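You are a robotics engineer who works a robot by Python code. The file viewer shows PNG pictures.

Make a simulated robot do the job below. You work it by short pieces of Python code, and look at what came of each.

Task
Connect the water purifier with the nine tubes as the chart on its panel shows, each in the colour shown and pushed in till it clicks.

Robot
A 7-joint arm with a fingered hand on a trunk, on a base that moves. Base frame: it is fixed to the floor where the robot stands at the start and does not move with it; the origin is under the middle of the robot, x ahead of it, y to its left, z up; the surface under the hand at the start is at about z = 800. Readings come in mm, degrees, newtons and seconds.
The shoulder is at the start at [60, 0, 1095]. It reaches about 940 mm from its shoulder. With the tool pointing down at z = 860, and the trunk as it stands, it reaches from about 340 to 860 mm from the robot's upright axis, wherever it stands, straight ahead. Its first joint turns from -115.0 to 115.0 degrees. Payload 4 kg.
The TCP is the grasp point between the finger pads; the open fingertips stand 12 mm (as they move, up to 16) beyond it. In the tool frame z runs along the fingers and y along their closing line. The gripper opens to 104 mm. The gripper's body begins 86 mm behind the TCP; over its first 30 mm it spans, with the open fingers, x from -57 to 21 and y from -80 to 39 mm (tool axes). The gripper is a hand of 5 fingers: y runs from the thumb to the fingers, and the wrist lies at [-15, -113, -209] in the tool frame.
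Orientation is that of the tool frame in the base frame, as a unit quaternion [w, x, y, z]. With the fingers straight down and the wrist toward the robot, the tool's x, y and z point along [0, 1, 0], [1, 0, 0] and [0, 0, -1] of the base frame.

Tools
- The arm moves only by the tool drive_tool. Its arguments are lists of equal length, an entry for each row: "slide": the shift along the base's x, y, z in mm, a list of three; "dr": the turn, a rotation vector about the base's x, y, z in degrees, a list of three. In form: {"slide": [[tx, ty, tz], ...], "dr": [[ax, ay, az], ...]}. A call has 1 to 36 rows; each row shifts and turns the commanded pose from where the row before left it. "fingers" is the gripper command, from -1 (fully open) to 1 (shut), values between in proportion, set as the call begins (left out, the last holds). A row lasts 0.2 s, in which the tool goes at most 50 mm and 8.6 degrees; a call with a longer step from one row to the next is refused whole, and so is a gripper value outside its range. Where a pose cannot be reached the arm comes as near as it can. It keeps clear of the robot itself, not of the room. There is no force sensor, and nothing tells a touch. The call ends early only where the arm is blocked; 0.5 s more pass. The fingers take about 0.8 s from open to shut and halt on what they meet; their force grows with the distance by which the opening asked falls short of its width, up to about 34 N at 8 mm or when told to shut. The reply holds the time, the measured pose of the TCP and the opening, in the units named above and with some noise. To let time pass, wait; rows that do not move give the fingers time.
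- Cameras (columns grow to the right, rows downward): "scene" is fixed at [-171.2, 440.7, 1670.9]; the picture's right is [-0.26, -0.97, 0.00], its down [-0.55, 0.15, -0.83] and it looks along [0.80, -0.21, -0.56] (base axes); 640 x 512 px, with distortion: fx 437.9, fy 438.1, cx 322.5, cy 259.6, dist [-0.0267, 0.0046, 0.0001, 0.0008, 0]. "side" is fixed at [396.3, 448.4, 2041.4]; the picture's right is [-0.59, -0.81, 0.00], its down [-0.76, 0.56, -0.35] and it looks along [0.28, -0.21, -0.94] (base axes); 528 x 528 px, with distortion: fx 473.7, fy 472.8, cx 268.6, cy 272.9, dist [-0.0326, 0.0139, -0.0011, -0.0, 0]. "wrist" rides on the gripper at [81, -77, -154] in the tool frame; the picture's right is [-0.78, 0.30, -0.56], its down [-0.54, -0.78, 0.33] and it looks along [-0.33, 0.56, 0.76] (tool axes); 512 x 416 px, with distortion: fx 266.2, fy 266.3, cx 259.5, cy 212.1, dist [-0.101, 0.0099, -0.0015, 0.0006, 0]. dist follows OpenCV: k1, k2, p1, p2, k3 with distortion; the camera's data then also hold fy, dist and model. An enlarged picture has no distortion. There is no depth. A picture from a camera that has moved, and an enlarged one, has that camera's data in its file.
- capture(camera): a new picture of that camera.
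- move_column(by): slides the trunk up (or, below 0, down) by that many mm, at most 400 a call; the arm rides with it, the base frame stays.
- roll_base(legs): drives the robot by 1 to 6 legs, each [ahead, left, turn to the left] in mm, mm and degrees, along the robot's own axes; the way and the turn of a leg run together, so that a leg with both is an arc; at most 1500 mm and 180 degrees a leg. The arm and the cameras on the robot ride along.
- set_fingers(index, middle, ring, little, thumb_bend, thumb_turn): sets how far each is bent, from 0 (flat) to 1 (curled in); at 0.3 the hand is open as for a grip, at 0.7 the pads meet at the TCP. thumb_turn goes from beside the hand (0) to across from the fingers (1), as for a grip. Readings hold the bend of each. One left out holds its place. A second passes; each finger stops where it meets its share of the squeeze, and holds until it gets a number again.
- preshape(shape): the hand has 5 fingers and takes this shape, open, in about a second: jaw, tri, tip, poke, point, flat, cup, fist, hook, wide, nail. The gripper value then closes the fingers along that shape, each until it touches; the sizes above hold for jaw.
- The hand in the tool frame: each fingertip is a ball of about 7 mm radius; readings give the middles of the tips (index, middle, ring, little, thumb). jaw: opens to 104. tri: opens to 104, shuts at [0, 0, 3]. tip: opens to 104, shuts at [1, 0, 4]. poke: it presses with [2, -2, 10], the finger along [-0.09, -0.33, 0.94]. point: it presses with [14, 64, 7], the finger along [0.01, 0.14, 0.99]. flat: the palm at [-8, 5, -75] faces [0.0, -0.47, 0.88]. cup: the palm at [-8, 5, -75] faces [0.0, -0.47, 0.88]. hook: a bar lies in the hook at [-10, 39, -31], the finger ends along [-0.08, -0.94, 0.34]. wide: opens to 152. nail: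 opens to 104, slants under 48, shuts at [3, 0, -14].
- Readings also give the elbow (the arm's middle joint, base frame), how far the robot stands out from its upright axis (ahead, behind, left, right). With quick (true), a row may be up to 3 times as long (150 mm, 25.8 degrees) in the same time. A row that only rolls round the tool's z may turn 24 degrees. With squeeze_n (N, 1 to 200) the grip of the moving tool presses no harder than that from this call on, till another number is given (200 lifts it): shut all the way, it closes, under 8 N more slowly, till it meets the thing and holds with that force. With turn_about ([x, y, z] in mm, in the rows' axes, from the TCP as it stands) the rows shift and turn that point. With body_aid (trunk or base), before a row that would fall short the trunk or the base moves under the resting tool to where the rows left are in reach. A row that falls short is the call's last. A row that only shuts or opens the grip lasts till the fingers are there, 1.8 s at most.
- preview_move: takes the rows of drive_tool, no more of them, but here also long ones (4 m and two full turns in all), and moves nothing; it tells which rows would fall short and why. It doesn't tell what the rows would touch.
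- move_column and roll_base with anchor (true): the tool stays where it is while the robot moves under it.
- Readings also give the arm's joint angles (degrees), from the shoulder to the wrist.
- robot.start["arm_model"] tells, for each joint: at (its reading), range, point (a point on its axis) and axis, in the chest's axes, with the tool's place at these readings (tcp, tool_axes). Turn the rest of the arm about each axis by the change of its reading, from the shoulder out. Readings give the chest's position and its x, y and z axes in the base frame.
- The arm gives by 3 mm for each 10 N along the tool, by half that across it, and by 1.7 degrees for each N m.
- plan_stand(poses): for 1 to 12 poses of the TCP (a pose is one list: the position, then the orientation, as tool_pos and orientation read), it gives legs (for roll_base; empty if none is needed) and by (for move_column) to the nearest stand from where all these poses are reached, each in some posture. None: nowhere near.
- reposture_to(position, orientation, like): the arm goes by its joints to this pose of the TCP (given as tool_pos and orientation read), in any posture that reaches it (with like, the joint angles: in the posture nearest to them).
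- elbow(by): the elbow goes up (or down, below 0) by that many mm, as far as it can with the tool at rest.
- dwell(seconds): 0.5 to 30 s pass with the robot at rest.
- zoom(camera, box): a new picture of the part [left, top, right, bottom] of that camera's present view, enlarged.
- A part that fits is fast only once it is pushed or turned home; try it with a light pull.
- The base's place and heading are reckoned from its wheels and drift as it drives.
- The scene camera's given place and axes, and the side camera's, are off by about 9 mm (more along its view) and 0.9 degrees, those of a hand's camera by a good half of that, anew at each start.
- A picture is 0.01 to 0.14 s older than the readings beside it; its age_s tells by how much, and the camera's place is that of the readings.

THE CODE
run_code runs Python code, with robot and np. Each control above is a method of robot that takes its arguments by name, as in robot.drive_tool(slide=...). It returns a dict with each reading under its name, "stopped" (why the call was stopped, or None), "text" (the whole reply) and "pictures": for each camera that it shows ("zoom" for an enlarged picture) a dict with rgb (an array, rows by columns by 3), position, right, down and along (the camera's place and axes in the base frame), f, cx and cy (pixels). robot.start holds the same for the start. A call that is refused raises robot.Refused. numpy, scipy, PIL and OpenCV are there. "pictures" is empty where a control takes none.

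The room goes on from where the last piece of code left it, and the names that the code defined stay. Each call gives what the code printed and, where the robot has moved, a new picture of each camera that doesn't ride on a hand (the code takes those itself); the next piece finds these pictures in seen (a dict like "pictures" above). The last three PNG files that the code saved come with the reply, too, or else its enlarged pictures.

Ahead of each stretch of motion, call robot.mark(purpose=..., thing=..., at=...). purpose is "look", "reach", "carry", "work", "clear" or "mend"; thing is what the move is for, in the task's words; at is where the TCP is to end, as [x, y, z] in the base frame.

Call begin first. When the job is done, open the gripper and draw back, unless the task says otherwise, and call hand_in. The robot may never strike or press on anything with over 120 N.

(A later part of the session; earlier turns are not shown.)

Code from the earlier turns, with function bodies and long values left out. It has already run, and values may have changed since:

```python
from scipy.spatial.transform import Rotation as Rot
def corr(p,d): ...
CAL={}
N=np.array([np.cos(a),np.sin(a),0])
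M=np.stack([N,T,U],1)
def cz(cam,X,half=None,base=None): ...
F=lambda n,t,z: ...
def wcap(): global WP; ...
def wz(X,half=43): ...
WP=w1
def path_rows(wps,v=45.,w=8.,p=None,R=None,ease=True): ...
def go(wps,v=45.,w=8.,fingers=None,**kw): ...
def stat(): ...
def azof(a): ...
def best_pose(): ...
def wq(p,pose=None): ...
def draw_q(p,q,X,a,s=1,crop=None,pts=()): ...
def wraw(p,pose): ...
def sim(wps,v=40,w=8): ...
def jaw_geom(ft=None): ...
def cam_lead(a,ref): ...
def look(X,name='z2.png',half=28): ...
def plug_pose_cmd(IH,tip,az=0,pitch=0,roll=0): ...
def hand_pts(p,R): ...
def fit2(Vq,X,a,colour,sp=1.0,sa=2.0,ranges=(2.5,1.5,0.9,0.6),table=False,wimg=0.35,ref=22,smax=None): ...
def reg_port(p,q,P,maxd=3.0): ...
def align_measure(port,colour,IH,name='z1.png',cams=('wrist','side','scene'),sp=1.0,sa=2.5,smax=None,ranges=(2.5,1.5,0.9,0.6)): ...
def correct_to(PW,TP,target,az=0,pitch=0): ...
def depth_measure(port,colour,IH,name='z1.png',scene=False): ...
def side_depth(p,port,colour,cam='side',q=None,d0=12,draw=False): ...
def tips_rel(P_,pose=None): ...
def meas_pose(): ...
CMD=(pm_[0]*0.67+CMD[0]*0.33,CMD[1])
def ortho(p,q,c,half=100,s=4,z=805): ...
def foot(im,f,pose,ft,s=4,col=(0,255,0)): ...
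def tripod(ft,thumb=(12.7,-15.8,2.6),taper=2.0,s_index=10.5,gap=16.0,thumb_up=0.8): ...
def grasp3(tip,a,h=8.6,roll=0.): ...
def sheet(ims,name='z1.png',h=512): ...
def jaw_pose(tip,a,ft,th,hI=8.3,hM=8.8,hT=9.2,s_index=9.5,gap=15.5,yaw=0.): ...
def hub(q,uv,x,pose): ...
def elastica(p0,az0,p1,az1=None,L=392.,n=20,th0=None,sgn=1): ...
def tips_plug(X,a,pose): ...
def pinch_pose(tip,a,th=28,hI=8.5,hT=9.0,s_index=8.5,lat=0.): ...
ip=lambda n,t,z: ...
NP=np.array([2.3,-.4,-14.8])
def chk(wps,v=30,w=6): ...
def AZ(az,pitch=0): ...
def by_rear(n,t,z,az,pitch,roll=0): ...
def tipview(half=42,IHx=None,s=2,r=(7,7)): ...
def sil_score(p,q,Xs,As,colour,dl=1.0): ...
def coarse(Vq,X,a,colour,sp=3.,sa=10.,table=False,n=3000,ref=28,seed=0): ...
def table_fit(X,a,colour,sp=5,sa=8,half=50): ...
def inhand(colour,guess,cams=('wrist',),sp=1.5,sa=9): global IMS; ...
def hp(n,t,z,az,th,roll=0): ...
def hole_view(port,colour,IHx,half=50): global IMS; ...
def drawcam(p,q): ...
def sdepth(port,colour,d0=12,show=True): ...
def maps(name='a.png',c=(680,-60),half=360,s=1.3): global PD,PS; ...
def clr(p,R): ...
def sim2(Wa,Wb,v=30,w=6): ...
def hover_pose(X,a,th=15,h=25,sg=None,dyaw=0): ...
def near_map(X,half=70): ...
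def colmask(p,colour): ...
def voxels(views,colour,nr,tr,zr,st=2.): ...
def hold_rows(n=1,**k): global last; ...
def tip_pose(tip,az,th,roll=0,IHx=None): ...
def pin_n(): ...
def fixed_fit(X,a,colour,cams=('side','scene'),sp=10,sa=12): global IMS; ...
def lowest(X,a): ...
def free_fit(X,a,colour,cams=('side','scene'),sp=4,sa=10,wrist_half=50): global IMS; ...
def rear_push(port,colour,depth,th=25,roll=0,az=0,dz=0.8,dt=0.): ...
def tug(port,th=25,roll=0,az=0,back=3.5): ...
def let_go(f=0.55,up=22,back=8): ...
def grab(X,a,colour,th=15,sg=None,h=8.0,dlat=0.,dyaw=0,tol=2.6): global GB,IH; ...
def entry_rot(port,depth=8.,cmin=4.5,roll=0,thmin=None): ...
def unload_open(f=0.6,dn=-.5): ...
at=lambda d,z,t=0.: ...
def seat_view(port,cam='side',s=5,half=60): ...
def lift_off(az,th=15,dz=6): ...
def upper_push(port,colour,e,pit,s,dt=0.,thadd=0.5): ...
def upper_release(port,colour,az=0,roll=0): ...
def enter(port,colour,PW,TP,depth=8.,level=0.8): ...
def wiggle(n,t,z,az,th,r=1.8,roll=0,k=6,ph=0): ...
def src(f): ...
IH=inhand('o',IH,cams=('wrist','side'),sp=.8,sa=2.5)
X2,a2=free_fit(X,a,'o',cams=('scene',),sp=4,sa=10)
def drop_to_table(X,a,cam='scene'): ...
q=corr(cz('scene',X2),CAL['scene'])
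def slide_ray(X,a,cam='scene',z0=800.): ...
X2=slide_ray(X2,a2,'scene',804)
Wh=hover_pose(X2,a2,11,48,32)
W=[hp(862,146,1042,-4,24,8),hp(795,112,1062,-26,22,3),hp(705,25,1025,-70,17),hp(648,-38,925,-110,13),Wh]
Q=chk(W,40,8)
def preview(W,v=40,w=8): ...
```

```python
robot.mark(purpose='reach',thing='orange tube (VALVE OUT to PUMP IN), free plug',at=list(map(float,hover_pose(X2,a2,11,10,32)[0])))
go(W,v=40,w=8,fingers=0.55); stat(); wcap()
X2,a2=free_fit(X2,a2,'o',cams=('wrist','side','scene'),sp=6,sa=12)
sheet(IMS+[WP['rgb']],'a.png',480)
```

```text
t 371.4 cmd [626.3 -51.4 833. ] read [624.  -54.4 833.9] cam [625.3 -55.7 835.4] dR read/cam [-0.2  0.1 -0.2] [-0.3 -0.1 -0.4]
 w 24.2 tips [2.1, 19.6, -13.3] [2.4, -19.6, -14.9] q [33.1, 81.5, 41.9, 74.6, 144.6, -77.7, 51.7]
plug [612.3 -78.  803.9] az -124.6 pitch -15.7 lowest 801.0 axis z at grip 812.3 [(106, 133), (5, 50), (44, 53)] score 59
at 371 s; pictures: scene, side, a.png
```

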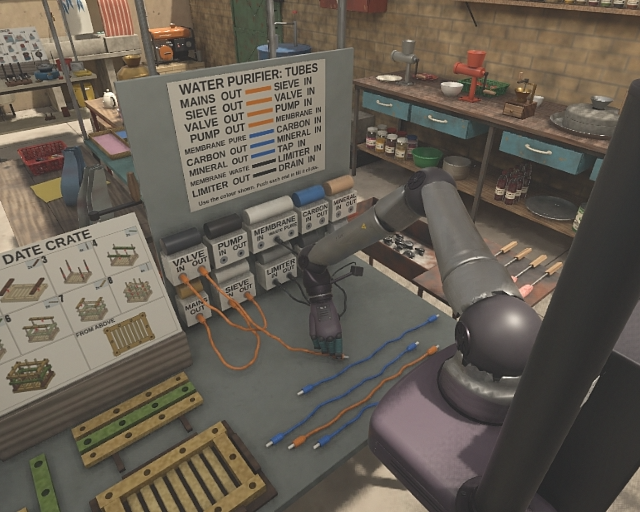

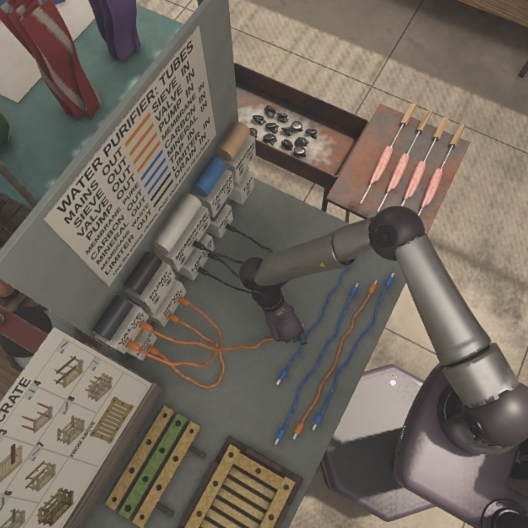

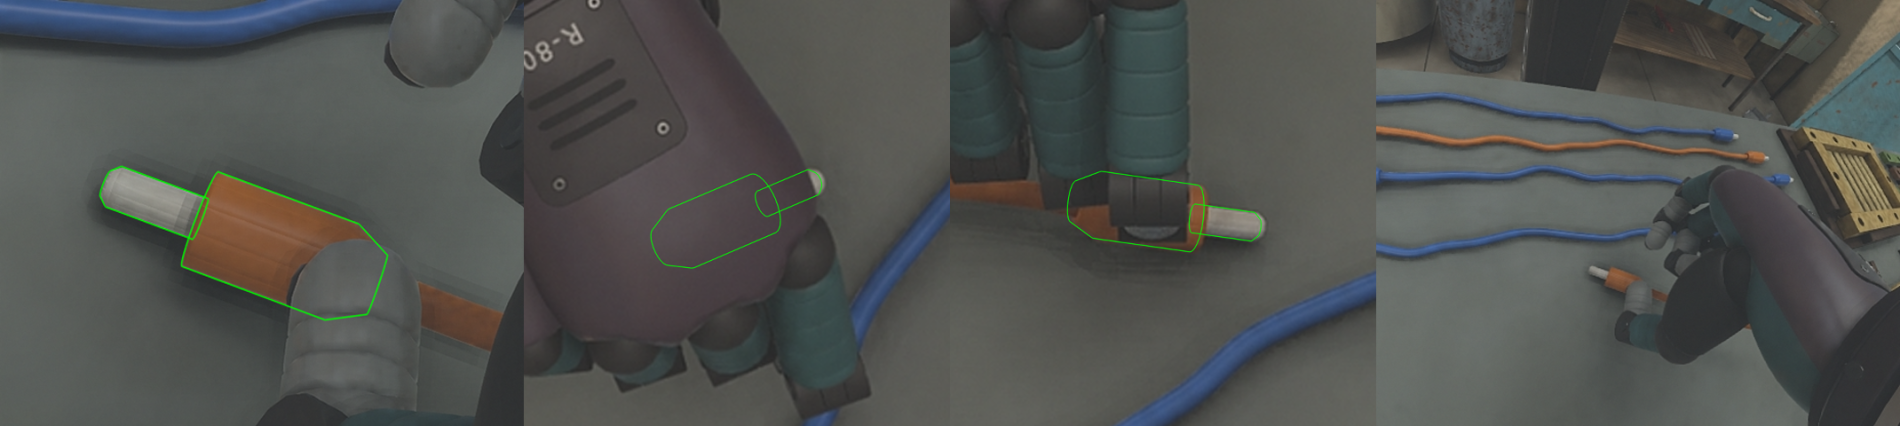

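```python
az=azof(a2)
r=grab(X2,a2,'o',th=10,sg=32,h=11.0)
sheet(IMS+[WP['rgb']],'a.png',500)
```

```text
down at [629.8 -53.  812.5] tips [2.1, 19.6, -13.3] [2.4, -19.6, -14.9]
t 374.5 cmd [629.3 -52.7 796. ] read [627.8 -53.6 797.8] cam [630.9 -52.7 797.2] dR read/cam [-0.3  0.1  0.1] [-0.2  0.1  0.1]
 w 10.3 tips [4.1, 10.9, -13.2] [3.5, -13.8, -15.9] q [31.8, 86.5, 40.8, 70.2, 143.3, -76.1, 50.0]
tip [612.8 -78.6 803.4] az -123.8 pitch -15.6 | tool tip [31.1 -1.  -0.9] theta 25.7 psi -0.7 cam lead 8.4 [(128, 143)] score 33
   index [-29.8 -11.5  -0.7] thumb [-31.2  13.2   1.5] middle [-58.1   3.7  30.8]
at 375 s; pictures: scene, side, a.png
```

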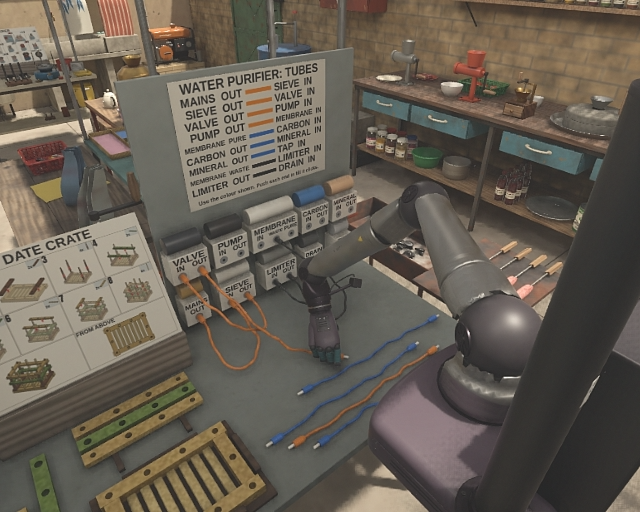

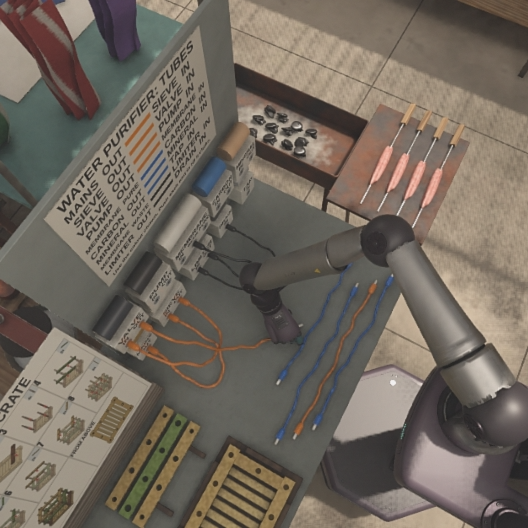

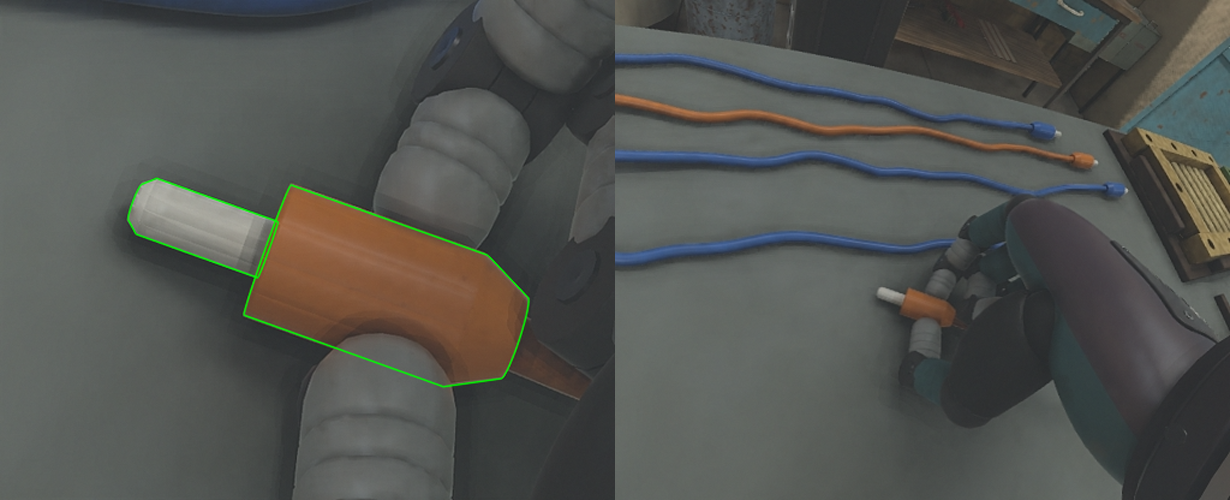

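```python
W=[hp(644,-44,850,-118,14),hp(676,-34,922,-98,22),hp(724,-12,990,-68,28),hp(786,28,1026,-36,31),hp(836,68,1024,-12,29),hp(867,85,1014,0,27)]
Q=chk(W,22,6); print(Q[::4])
```

```text
clearance {'cam': 70, 'wrist': 76, 'flange': 80, 'thumb': 56} end q [  1.  66.  40.  70.  91. -76. -19.] min|J6| 76.0 margin [ 81.  69. 106.  64.  21.  14. 122.] maxstep 5.0
[[  30.5   85.8   41.1   69.5  143.3  -77.9   49.9]
 [  20.5   78.8   41.1   66.9  138.8  -91.8   45.9]
 [  12.2   72.8   40.4   66.7  129.5  -99.7   35.1]
 [   6.4   68.1   39.9   69.2  118.1 -100.2   21.9]
 [   2.6   64.8   39.8   72.1  106.3  -94.5    8.5]
 [   1.3   64.5   40.3   72.8   96.3  -84.3   -6.9]]
at 375 s; pictures: none, as the robot has not moved
```

```python
robot.mark(purpose='carry',thing='orange tube to PUMP IN',at=list(map(float,W[-1][0])))
lift_off(az,10)
go(W,v=22,w=6,fingers=1.0,squeeze_n=26); stat(); wcap()
IH=inhand('o',IH,cams=('wrist','side'),sp=2,sa=9)
sheet(IMS+[WP['rgb']],'a.png',500)
```

```text
t 381.2 cmd [871.7  84.6 999.8] read [ 870.5   84.7 1001.1] cam [ 872.7   85.1 1001.4] dR read/cam [ 0.3 -0.1 -0. ] [ 0.1 -0.3 -0.2]
 w 6.7 tips [4.4, 10.0, -12.7] [1.4, -12.1, -15.2] q [2.0, 65.1, 41.1, 71.2, 91.2, -76.5, -18.7]
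tip [ 898.5   87.8 1017.2] az 3.5 pitch 2.4 | tool tip [31.4 -3.1 -2.3] theta 24.7 psi -3.5 cam lead 15.6 [(127, 144), (35, 61)] score 40
   index [-29.6 -11.3  -2. ] thumb [-32.   11.   -0.7] middle [-59.8   2.   35.6]
at 384 s; pictures: scene, side, a.png
```

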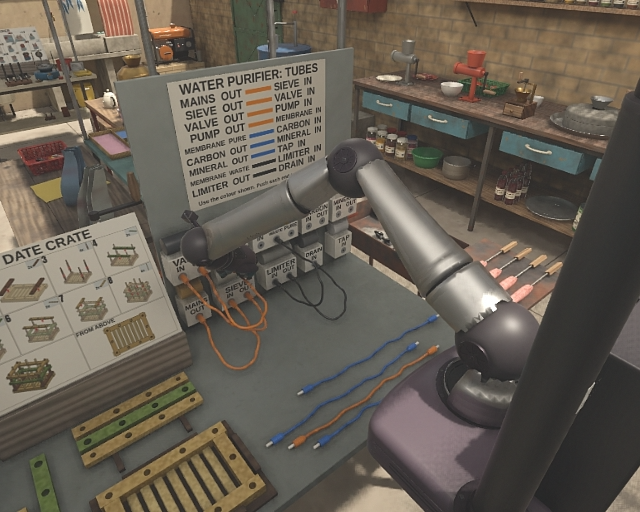

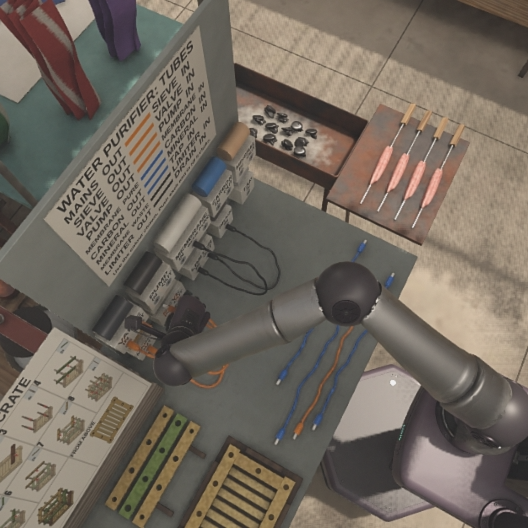

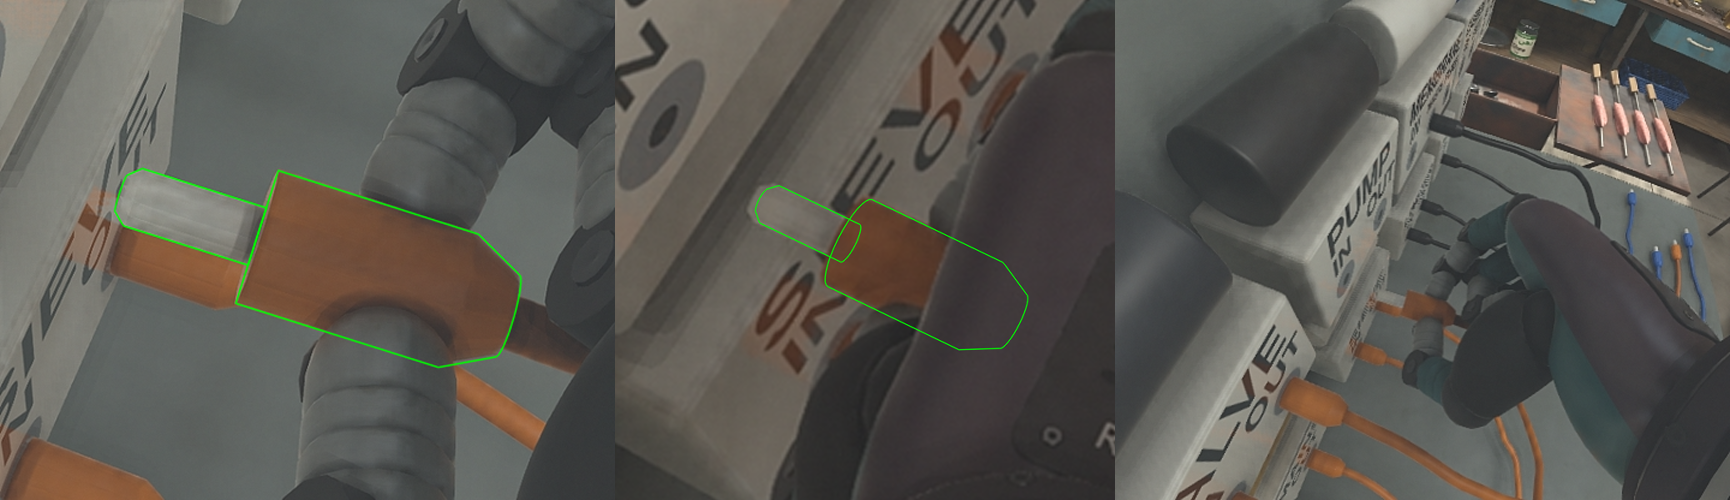

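```python
port='PI'; P_=CAL['P'][port]
eaz,eth,pit=entry_rot(port,depth=15,cmin=5.5); sl=np.tan(np.radians(pit))
go([tip_pose(P_+F(-7.5,0,-7*sl),eaz,eth)],v=7); stat(); wcap()
IH=inhand('o',IH,cams=('wrist','side'),sp=.8,sa=2.5)
e=(best_pose()[0]+best_pose()[1]@IH[0]-P_)@M; print('e',e)
IH2,PW,TP=align_measure(port,'o',IH,cams=('wrist','side'))
```

```text
entry az -3.5 tilt 26.2 plug pitch 1.5 {'cam': 39, 'wrist': 88, 'flange': 40, 'thumb': 18}
t 386.7 cmd [883.9  83.3 999.2] read [882.5  81.9 999.5] cam [883.9  83.2 999. ] dR read/cam [ 0.2 -0.1  0.1] [ 0.3 -0.1  0.1]
 w 6.8 tips [4.4, 10.0, -12.7] [3.9, -12.8, -15.1] q [0.5, 67.5, 41.0, 65.1, 93.2, -79.1, -20.8]
tip [ 910.5   83.7 1016.1] az -1.4 pitch 2.3 | tool tip [31.6 -2.6 -3.2] theta 24.0 psi -2.0 cam lead 16.0 [(107, 144), (29, 60)] score 38
   index [-29.2 -11.6  -2.5] thumb [-29.8  11.2  -0.3] middle [-59.2   1.2  35.4]
e [-8.3 -1.   0.7]
wrist port (array([ 0.4, -0.4,  0.3]), np.float64(0.21)) | side port (array([-0.2, -0. , -0. ]), np.float64(0.39)) | 
 tip-port (n,t,z) [-7.8  0.1  1.4] az 1.6 pitch 4.2 predicted [-8.3 -1.   0.7] [(107, 144), (36, 60)]
at 392 s; pictures: scene, side, z1.png
```

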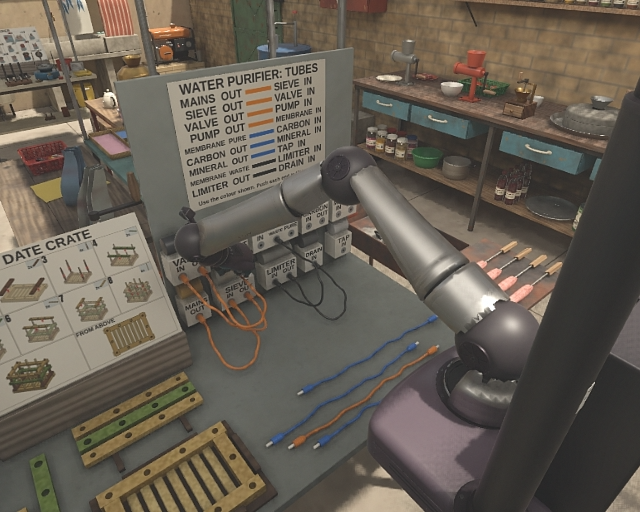

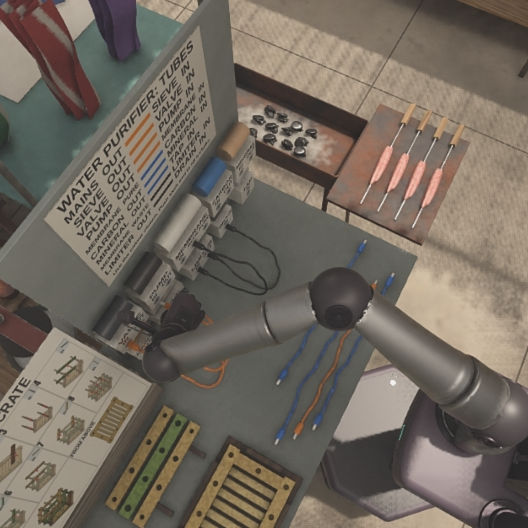

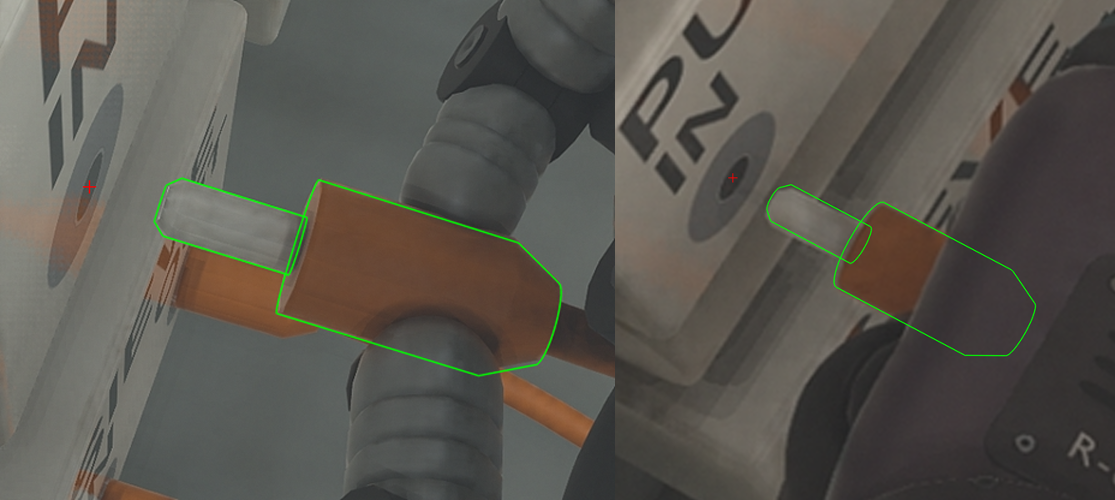

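```python
robot.mark(purpose='work',thing='orange tube into PUMP IN',at=list(map(float,CMD[0]+N*23)))
r=upper_push(port,'o',np.array([-7.9,-0.4,1.0]),3.0,30.8); print(r); wcap()
p=wz(P_-16*N,48)
sheet([draw_q(p,wq(p,best_pose()),P_+15.1*N,N),WP['rgb']]+seat_view(port)[1:],'a.png',500)
```

```text
t 394.1 cmd [898.8  83.2 999.8] read [896.4  82.6 999.4] cam [898.   82.4 999.8] dR read/cam [0.2 0.1 0.2] [0.2 0.1 0.1]
 w 6.8 tips [4.4, 10.0, -12.7] [2.4, -14.2, -15.9] q [-0.3, 69.2, 40.8, 60.8, 93.2, -79.2, -23.5]
lag [1.6 0.8 0.2]
t 395.8 cmd [913.5  83.2 999.6] read [ 905.2   82.6 1000.1] cam [ 906.3   83.1 1000.8] dR read/cam [ 0.2 -0.1 -0. ] [ 0.1  0.  -0.1]
 w 7.7 tips [3.4, 9.6, -13.9] [-2.5, -11.9, -17.2] q [-1.3, 70.9, 40.6, 56.8, 93.3, -79.5, -25.6]
pinch [ 901.3   83.5 1014.8] home at 903.0 lag 7.7
-1.7207551272134651
at 396 s; pictures: scene, side, a.png
```

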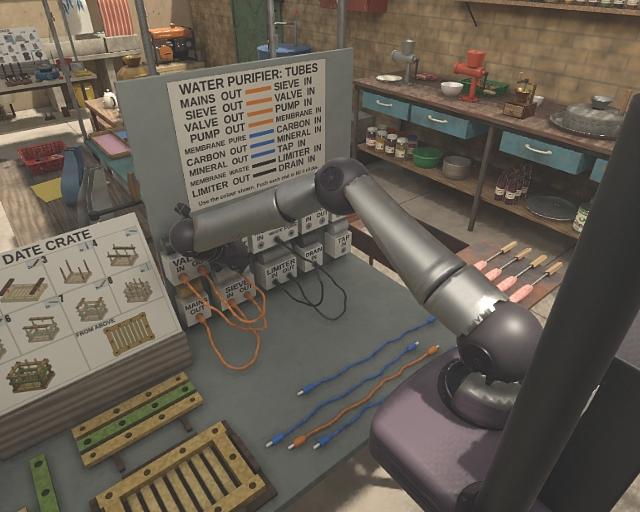

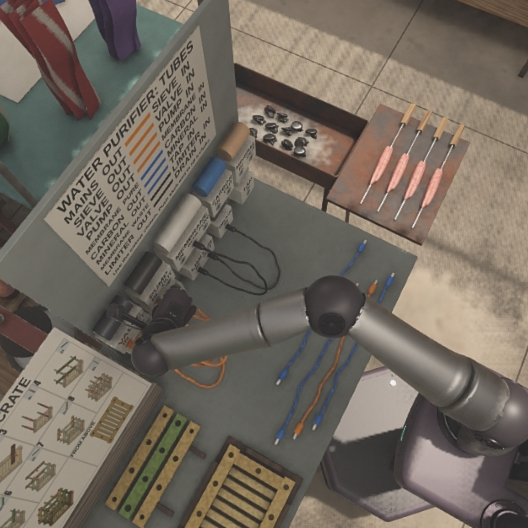

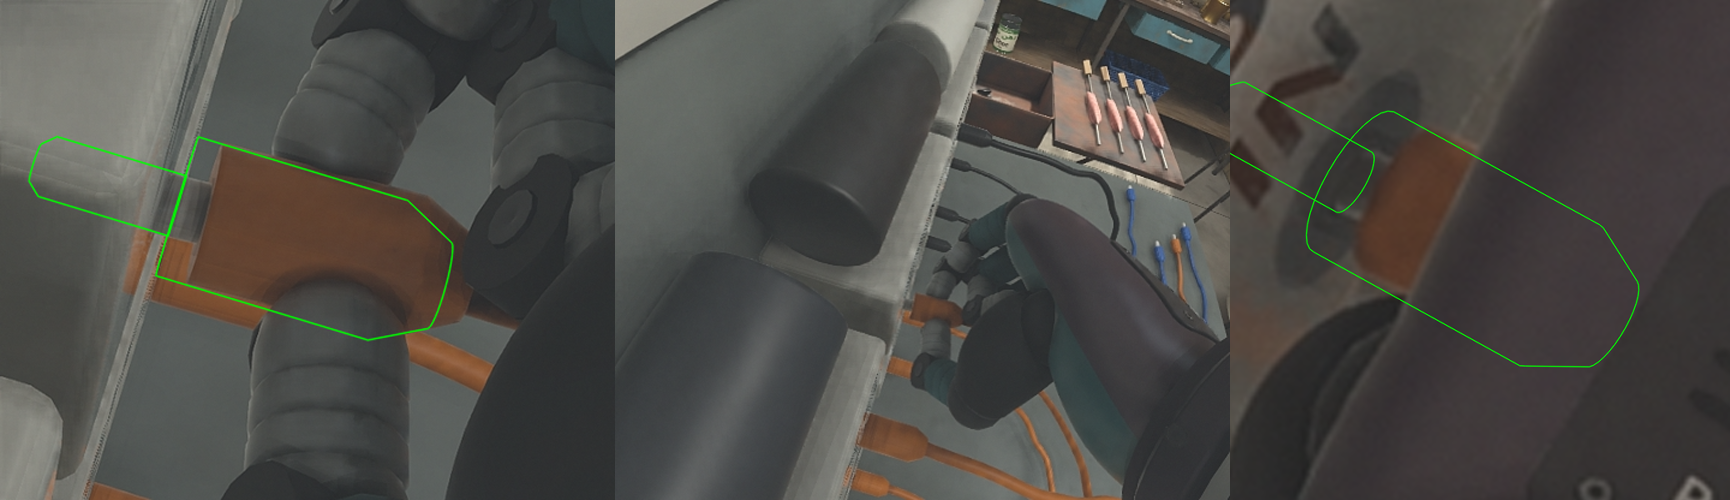

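```python
cc=(CMD[0]+CMD[1]@NP)@M; print(cc, P_@M)
wiggle(cc[0]-0.5,(P_@M)[1]+0.6,cc[2]+.3,eaz,eth,r=1.7,ph=np.pi/2); stat(); print(pin_n()); wcap()
p=wz(P_-16*N,48)
sheet([draw_q(p,wq(p,best_pose()),P_+15.1*N,N)]+seat_view(port)[1:],'a.png',500)
```

```text
[ 909.    83.9 1013.9] [ 918.7   84.7 1015.4]
t 397.5 cmd [913.   84.7 999.9] read [ 906.6   82.5 1000.3] cam [ 907.    83.9 1001.5] dR read/cam [ 0.  -0.  -0.3] [ 0.1 -0.1 -0.3]
 w 7.6 tips [3.1, 10.1, -14.7] [-2.5, -11.9, -17.2] q [-1.5, 70.9, 40.6, 56.6, 93.4, -79.7, -25.5]
[ 902.4   83.9 1015.2]
at 398 s; pictures: scene, side, a.png
```

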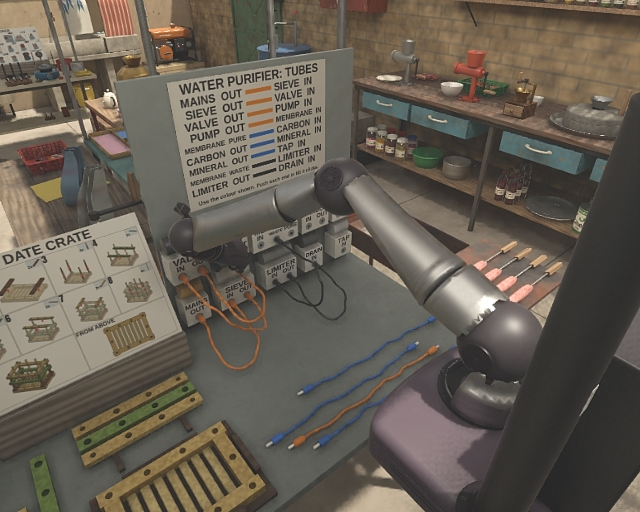

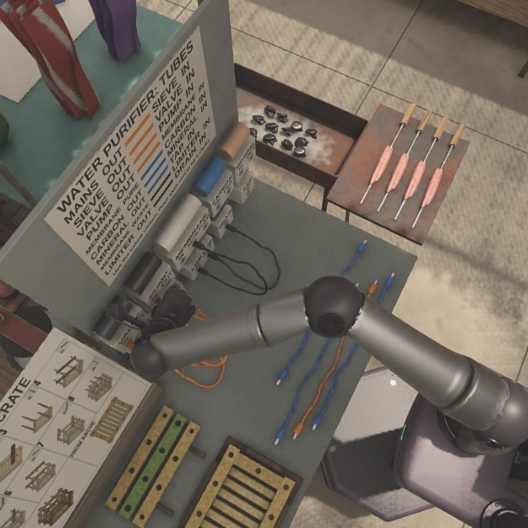

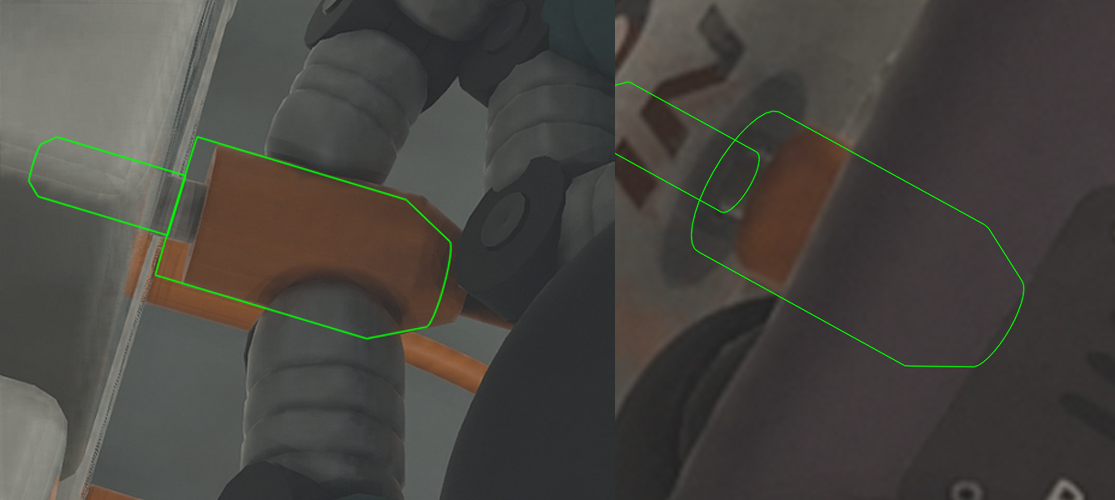

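```python
c=pin_n(); R=CMD[1]
go([(F(c[0]-1,c[1]+.3,c[2])-R@NP,R)],v=6,fingers=0.58)
Pt=P_@M; n0=Pt[0]+12.5-47.3
go([hp(n0,Pt[1]-0.3,Pt[2]-0.3,0,24)],v=9,w=3); stat(); wcap()
p=wz(P_-25*N,55)
sheet([draw_q(p,wq(p,best_pose()),P_+15.1*N,N)]+seat_view(port)[1:],'a.png',500)
```

```text
t 399.6 cmd [ 887.9   84.  1000.6] read [ 886.4   81.8 1001.6] cam [ 886.4   82.4 1000. ] dR read/cam [ 0.2 -0.3 -0. ] [ 0.2 -0.1 -0.2]
 w 22.6 tips [1.5, 18.9, -13.9] [3.0, -18.6, -15.4] q [1.3, 67.4, 41.5, 64.6, 93.3, -77.8, -25.5]
at 400 s; pictures: scene, side, a.png
```

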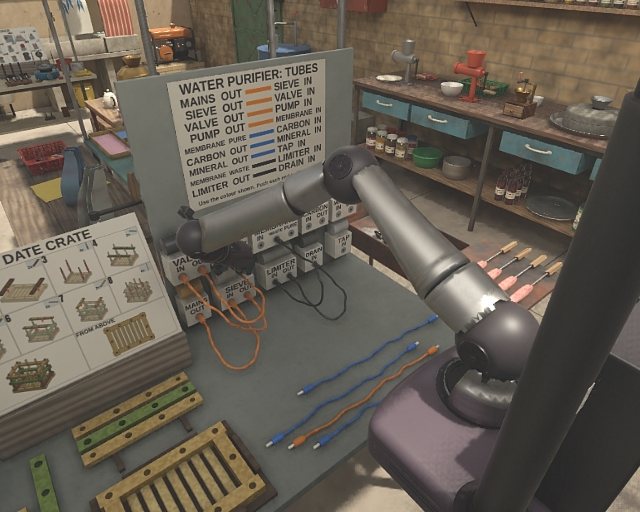

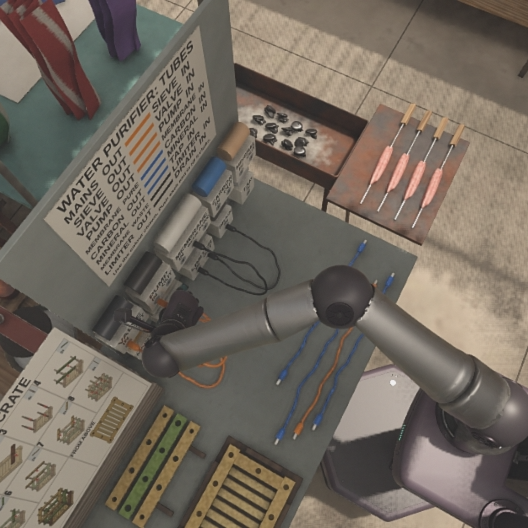

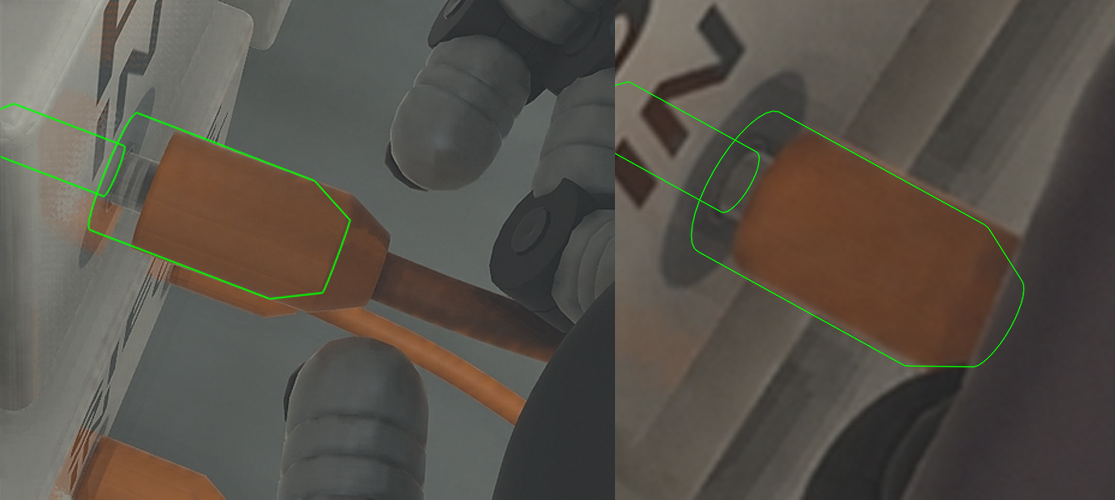

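```python
hold_rows(fingers=1.0,squeeze_n=25); stat()
go([hp(Pt[0]-27.2,Pt[1]-0.2,Pt[2]-0.8,0,24)],v=4); stat(); print(pin_n()); wcap()
p=wz(P_-25*N,55)
sheet([draw_q(p,wq(p,best_pose()),P_+15.1*N,N)]+seat_view(port)[1:],'a.png',500)
```

```text
t 401.5 cmd [ 887.9   84.  1000.6] read [885.2  82.1 999.7] cam [886.   82.7 999.5] dR read/cam [ 0.2 -0.  -0.1] [ 0.3 -0.  -0.1]
 w 1.5 tips [4.1, 6.5, -14.0] [1.8, -10.5, -15.5] q [1.4, 67.5, 41.6, 64.7, 93.4, -77.8, -25.7]
t 402.4 cmd [ 895.5   84.1 1000.1] read [890.   81.8 997.8] cam [892.7  83.1 998.2] dR read/cam [ 0.2 -0.1 -0.2] [ 0.3 -0.  -0.2]
 w 1.8 tips [4.1, 6.5, -14.0] [2.5, -10.0, -14.8] q [0.9, 68.4, 41.5, 62.8, 93.4, -77.8, -26.6]
[ 887.4   82.8 1012.4]
at 402 s; pictures: scene, side, a.png
```

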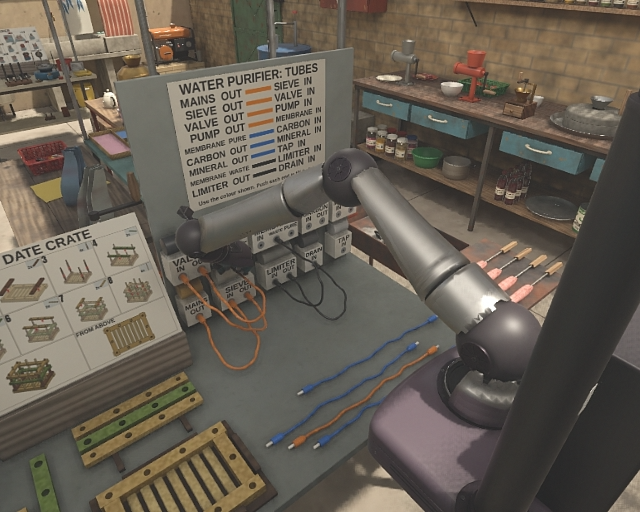

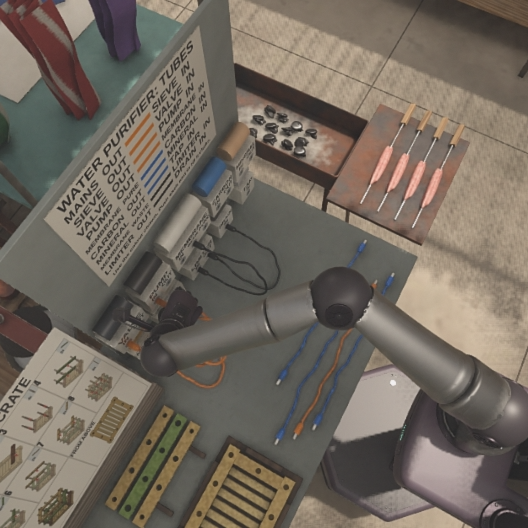

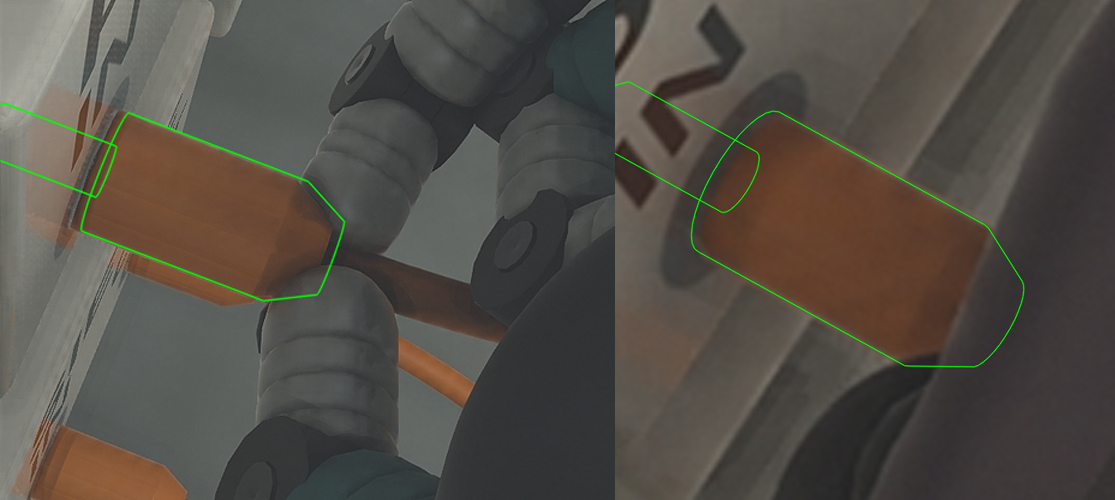

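```python
tug(port); wcap()
p=wz(P_-25*N,55); i0=draw_q(p,wq(p,best_pose()),P_+15.1*N,N)
XB,aB=fixed_fit(F(567,-388,807.6),AZ(-95),'b',sp=5,sa=8)
sheet([i0]+seat_view(port)[1:]+IMS,'a.png',450)
```

```text
t 403.4 cmd [ 886.9   84.1 1000.1] read [ 888.5   82.2 1000.8] cam [ 888.4   82.4 1000.9] dR read/cam [ 0.4 -0.2 -0.1] [ 0.4 -0.1 -0.2]
 w 0.3 tips [3.5, 5.8, -13.2] [2.5, -10.0, -14.8] q [1.3, 67.5, 41.6, 64.4, 93.4, -77.8, -25.7]
pulled [-2.9 -0.2  2.9]
plug [ 567.  -386.8  807.6] az -93.6 [(46, 48), (34, 45)] score 50
at 403 s; pictures: scene, side, a.png
```

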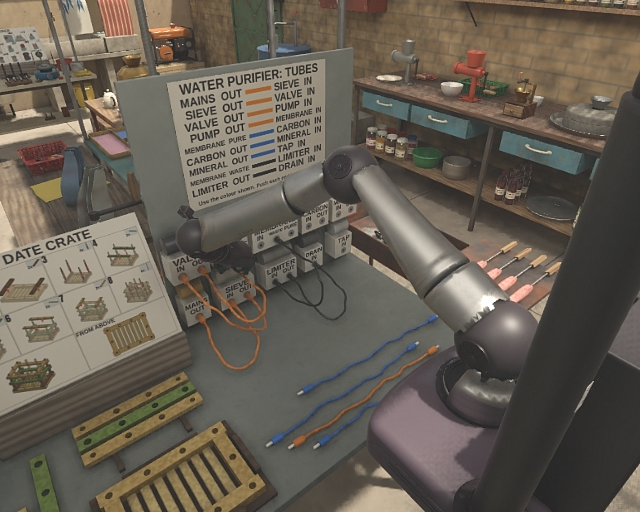

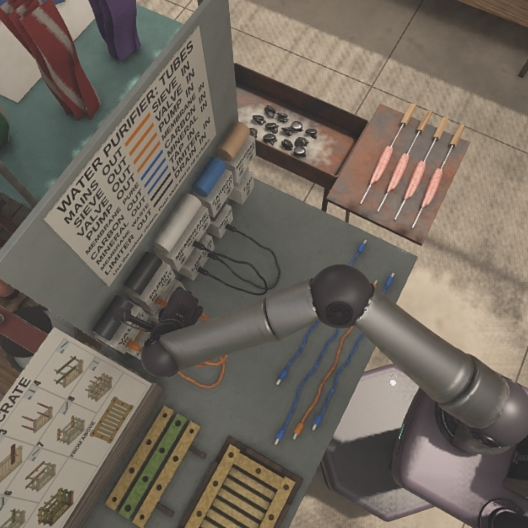

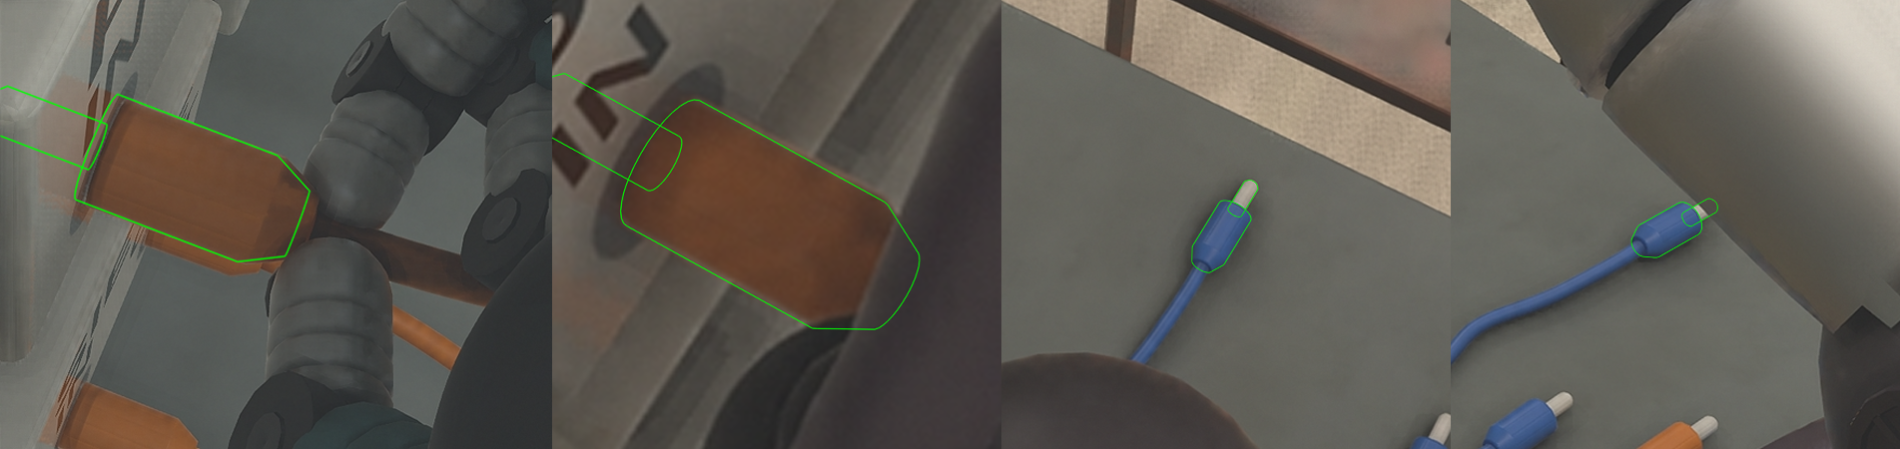

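```python
c=pin_n()
Wh=hover_pose(XB,aB,15,30,32)
W=[hp(c[0]-8,c[1],c[2]+26,0,24),hp(845,68,1066,-10,24),hp(770,-60,1078,-35,20),hp(650,-250,1020,-70,17),hp(580,-345,900,-90,15),Wh]
Q=chk(W,42,8); print(Q[::3]); r=preview(W,42,8)
```

```text
clearance {'cam': 60, 'wrist': 121, 'flange': 65, 'thumb': 42} end q [ 48.  80.  27.  68. 122. -79.   8.] min|J6| 79.0 margin [ 64.  71. 103.  64.  41.  22. 145.] maxstep 5.0
[[  1.6  65.3  42.3  65.6  94.3 -79.2 -26.6]
 [  8.2  57.7  43.8  73.5 105.6 -90.8 -14.3]
 [ 20.8  53.6  42.8  79.9 113.9 -92.7  -7.7]
 [ 33.   53.4  39.4  84.2 119.  -90.1  -1.7]
 [ 43.1  58.9  34.3  82.5 122.  -86.3   2.3]
 [ 48.5  71.7  29.   73.9 122.9 -81.6   5.9]]
18 every row is in reach
fingertips at the last pose, as now bent (base frame): [[661.0, -85.0, 829.0], [660.0, -59.0, 869.0], [655.0, -43.0, 873.0], [651.0, -30.0, 875.0], [675.0, -77.0, 831.0]]
at 403 s; pictures: scene, side
```

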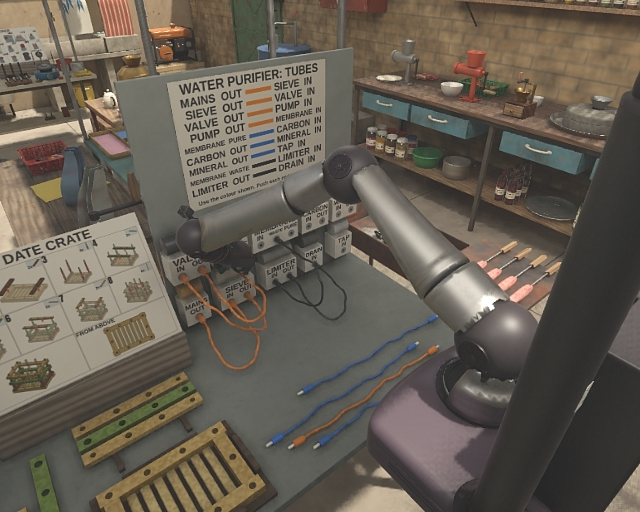

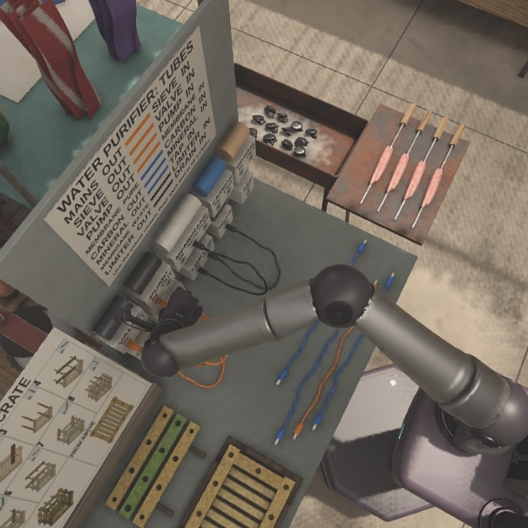

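```python
robot.mark(purpose='clear',thing='orange tube at PUMP IN',at=list(map(float,W[0][0])))
w0=let_go(up=26)
robot.mark(purpose='reach',thing='blue tube (MINERAL OUT to TAP IN), right plug',at=list(map(float,hover_pose(XB,aB,15,7.8,32)[0])))
go([w0]+W[1:],v=42,w=8); stat(); wcap()
X2,a2,img=table_fit(XB,aB,'b',3,5)
sheet([img,WP['rgb']]+seat_view('PI')[1:]+seat_view('VO')[1:],'a.png',450)
print(sdepth('PI','o',14.5)[0],sdepth('VO','o',14.5)[0])
```

```text
t 409.3 cmd [ 568.5 -356.5  815.1] read [ 565.1 -356.   813.8] cam [ 567.6 -356.4  814.9] dR read/cam [-0.3 -0.2 -0.1] [-0.2 -0.2 -0.2]
 w 23.7 tips [3.3, 19.1, -14.5] [2.4, -19.9, -15.3] q [48.3, 79.9, 26.9, 68.5, 121.7, -78.2, 8.2]
plug [ 567.6 -385.5  807.6] az -93.5 [(108, 137)] score 31 was [ 567.  -386.8  807.6] -93.6
  side depth (array([15.2, -0.2, -0.1]), 0.7, [(39, 42)])
  side depth (array([15. ,  0.5, -0. ]), -0.0, [(41, 43)])
15.214822814919918 15.03641348053806
at 409 s; pictures: scene, side, a.png
```

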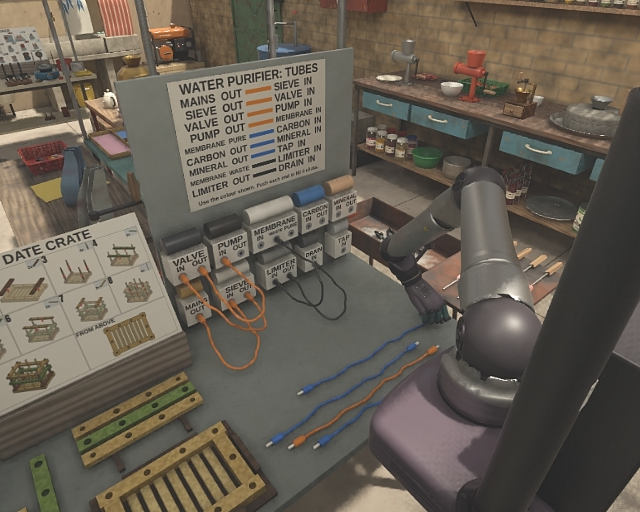

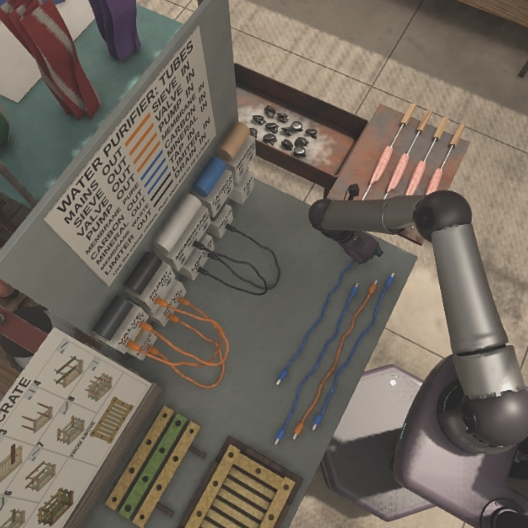

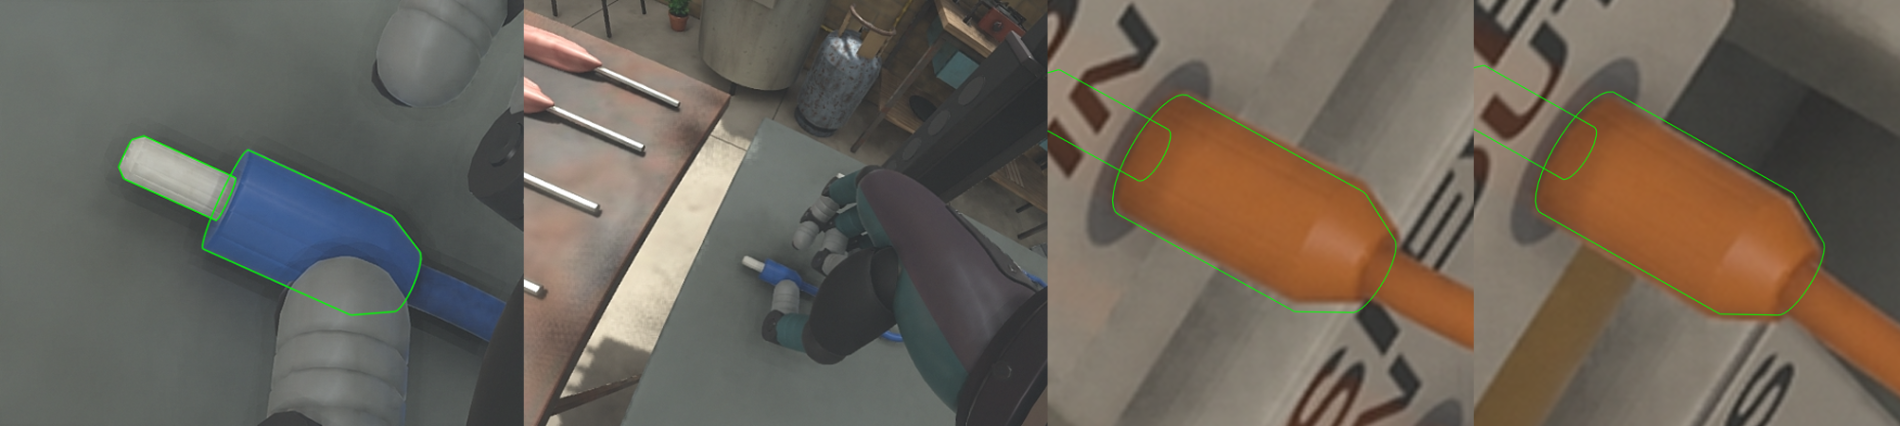

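```python
az=azof(a2)
r=grab(X2,a2,'b',th=21,sg=32,h=7.8)
sheet(IMS+[WP['rgb']],'a.png',500)
```

```text
down at [ 568.1 -355.5  808.5] tips [3.3, 19.1, -14.5] [2.4, -19.9, -15.3]
t 411.8 cmd [ 569.  -356.7  793.2] read [ 567.1 -358.1  792.9] cam [ 568.7 -358.1  791.7] dR read/cam [-0.1 -0.4 -0.1] [-0.  -0.3 -0.1]
 w 12.6 tips [2.8, 12.3, -13.9] [2.7, -14.0, -15.5] q [45.2, 82.7, 24.3, 67.5, 119.0, -76.4, 14.6]
tip [ 567.  -386.4  806.4] az -93.5 pitch -2.0 | tool tip [31.8 -0.6 -2.5] theta 23.0 psi -0.1 cam lead 16.0 [(127, 144)] score 32
   index [-31.2 -12.8  -0.9] thumb [-31.9  13.5   0.5] middle [-55.    3.1  28.2]
at 412 s; pictures: scene, side, a.png
```

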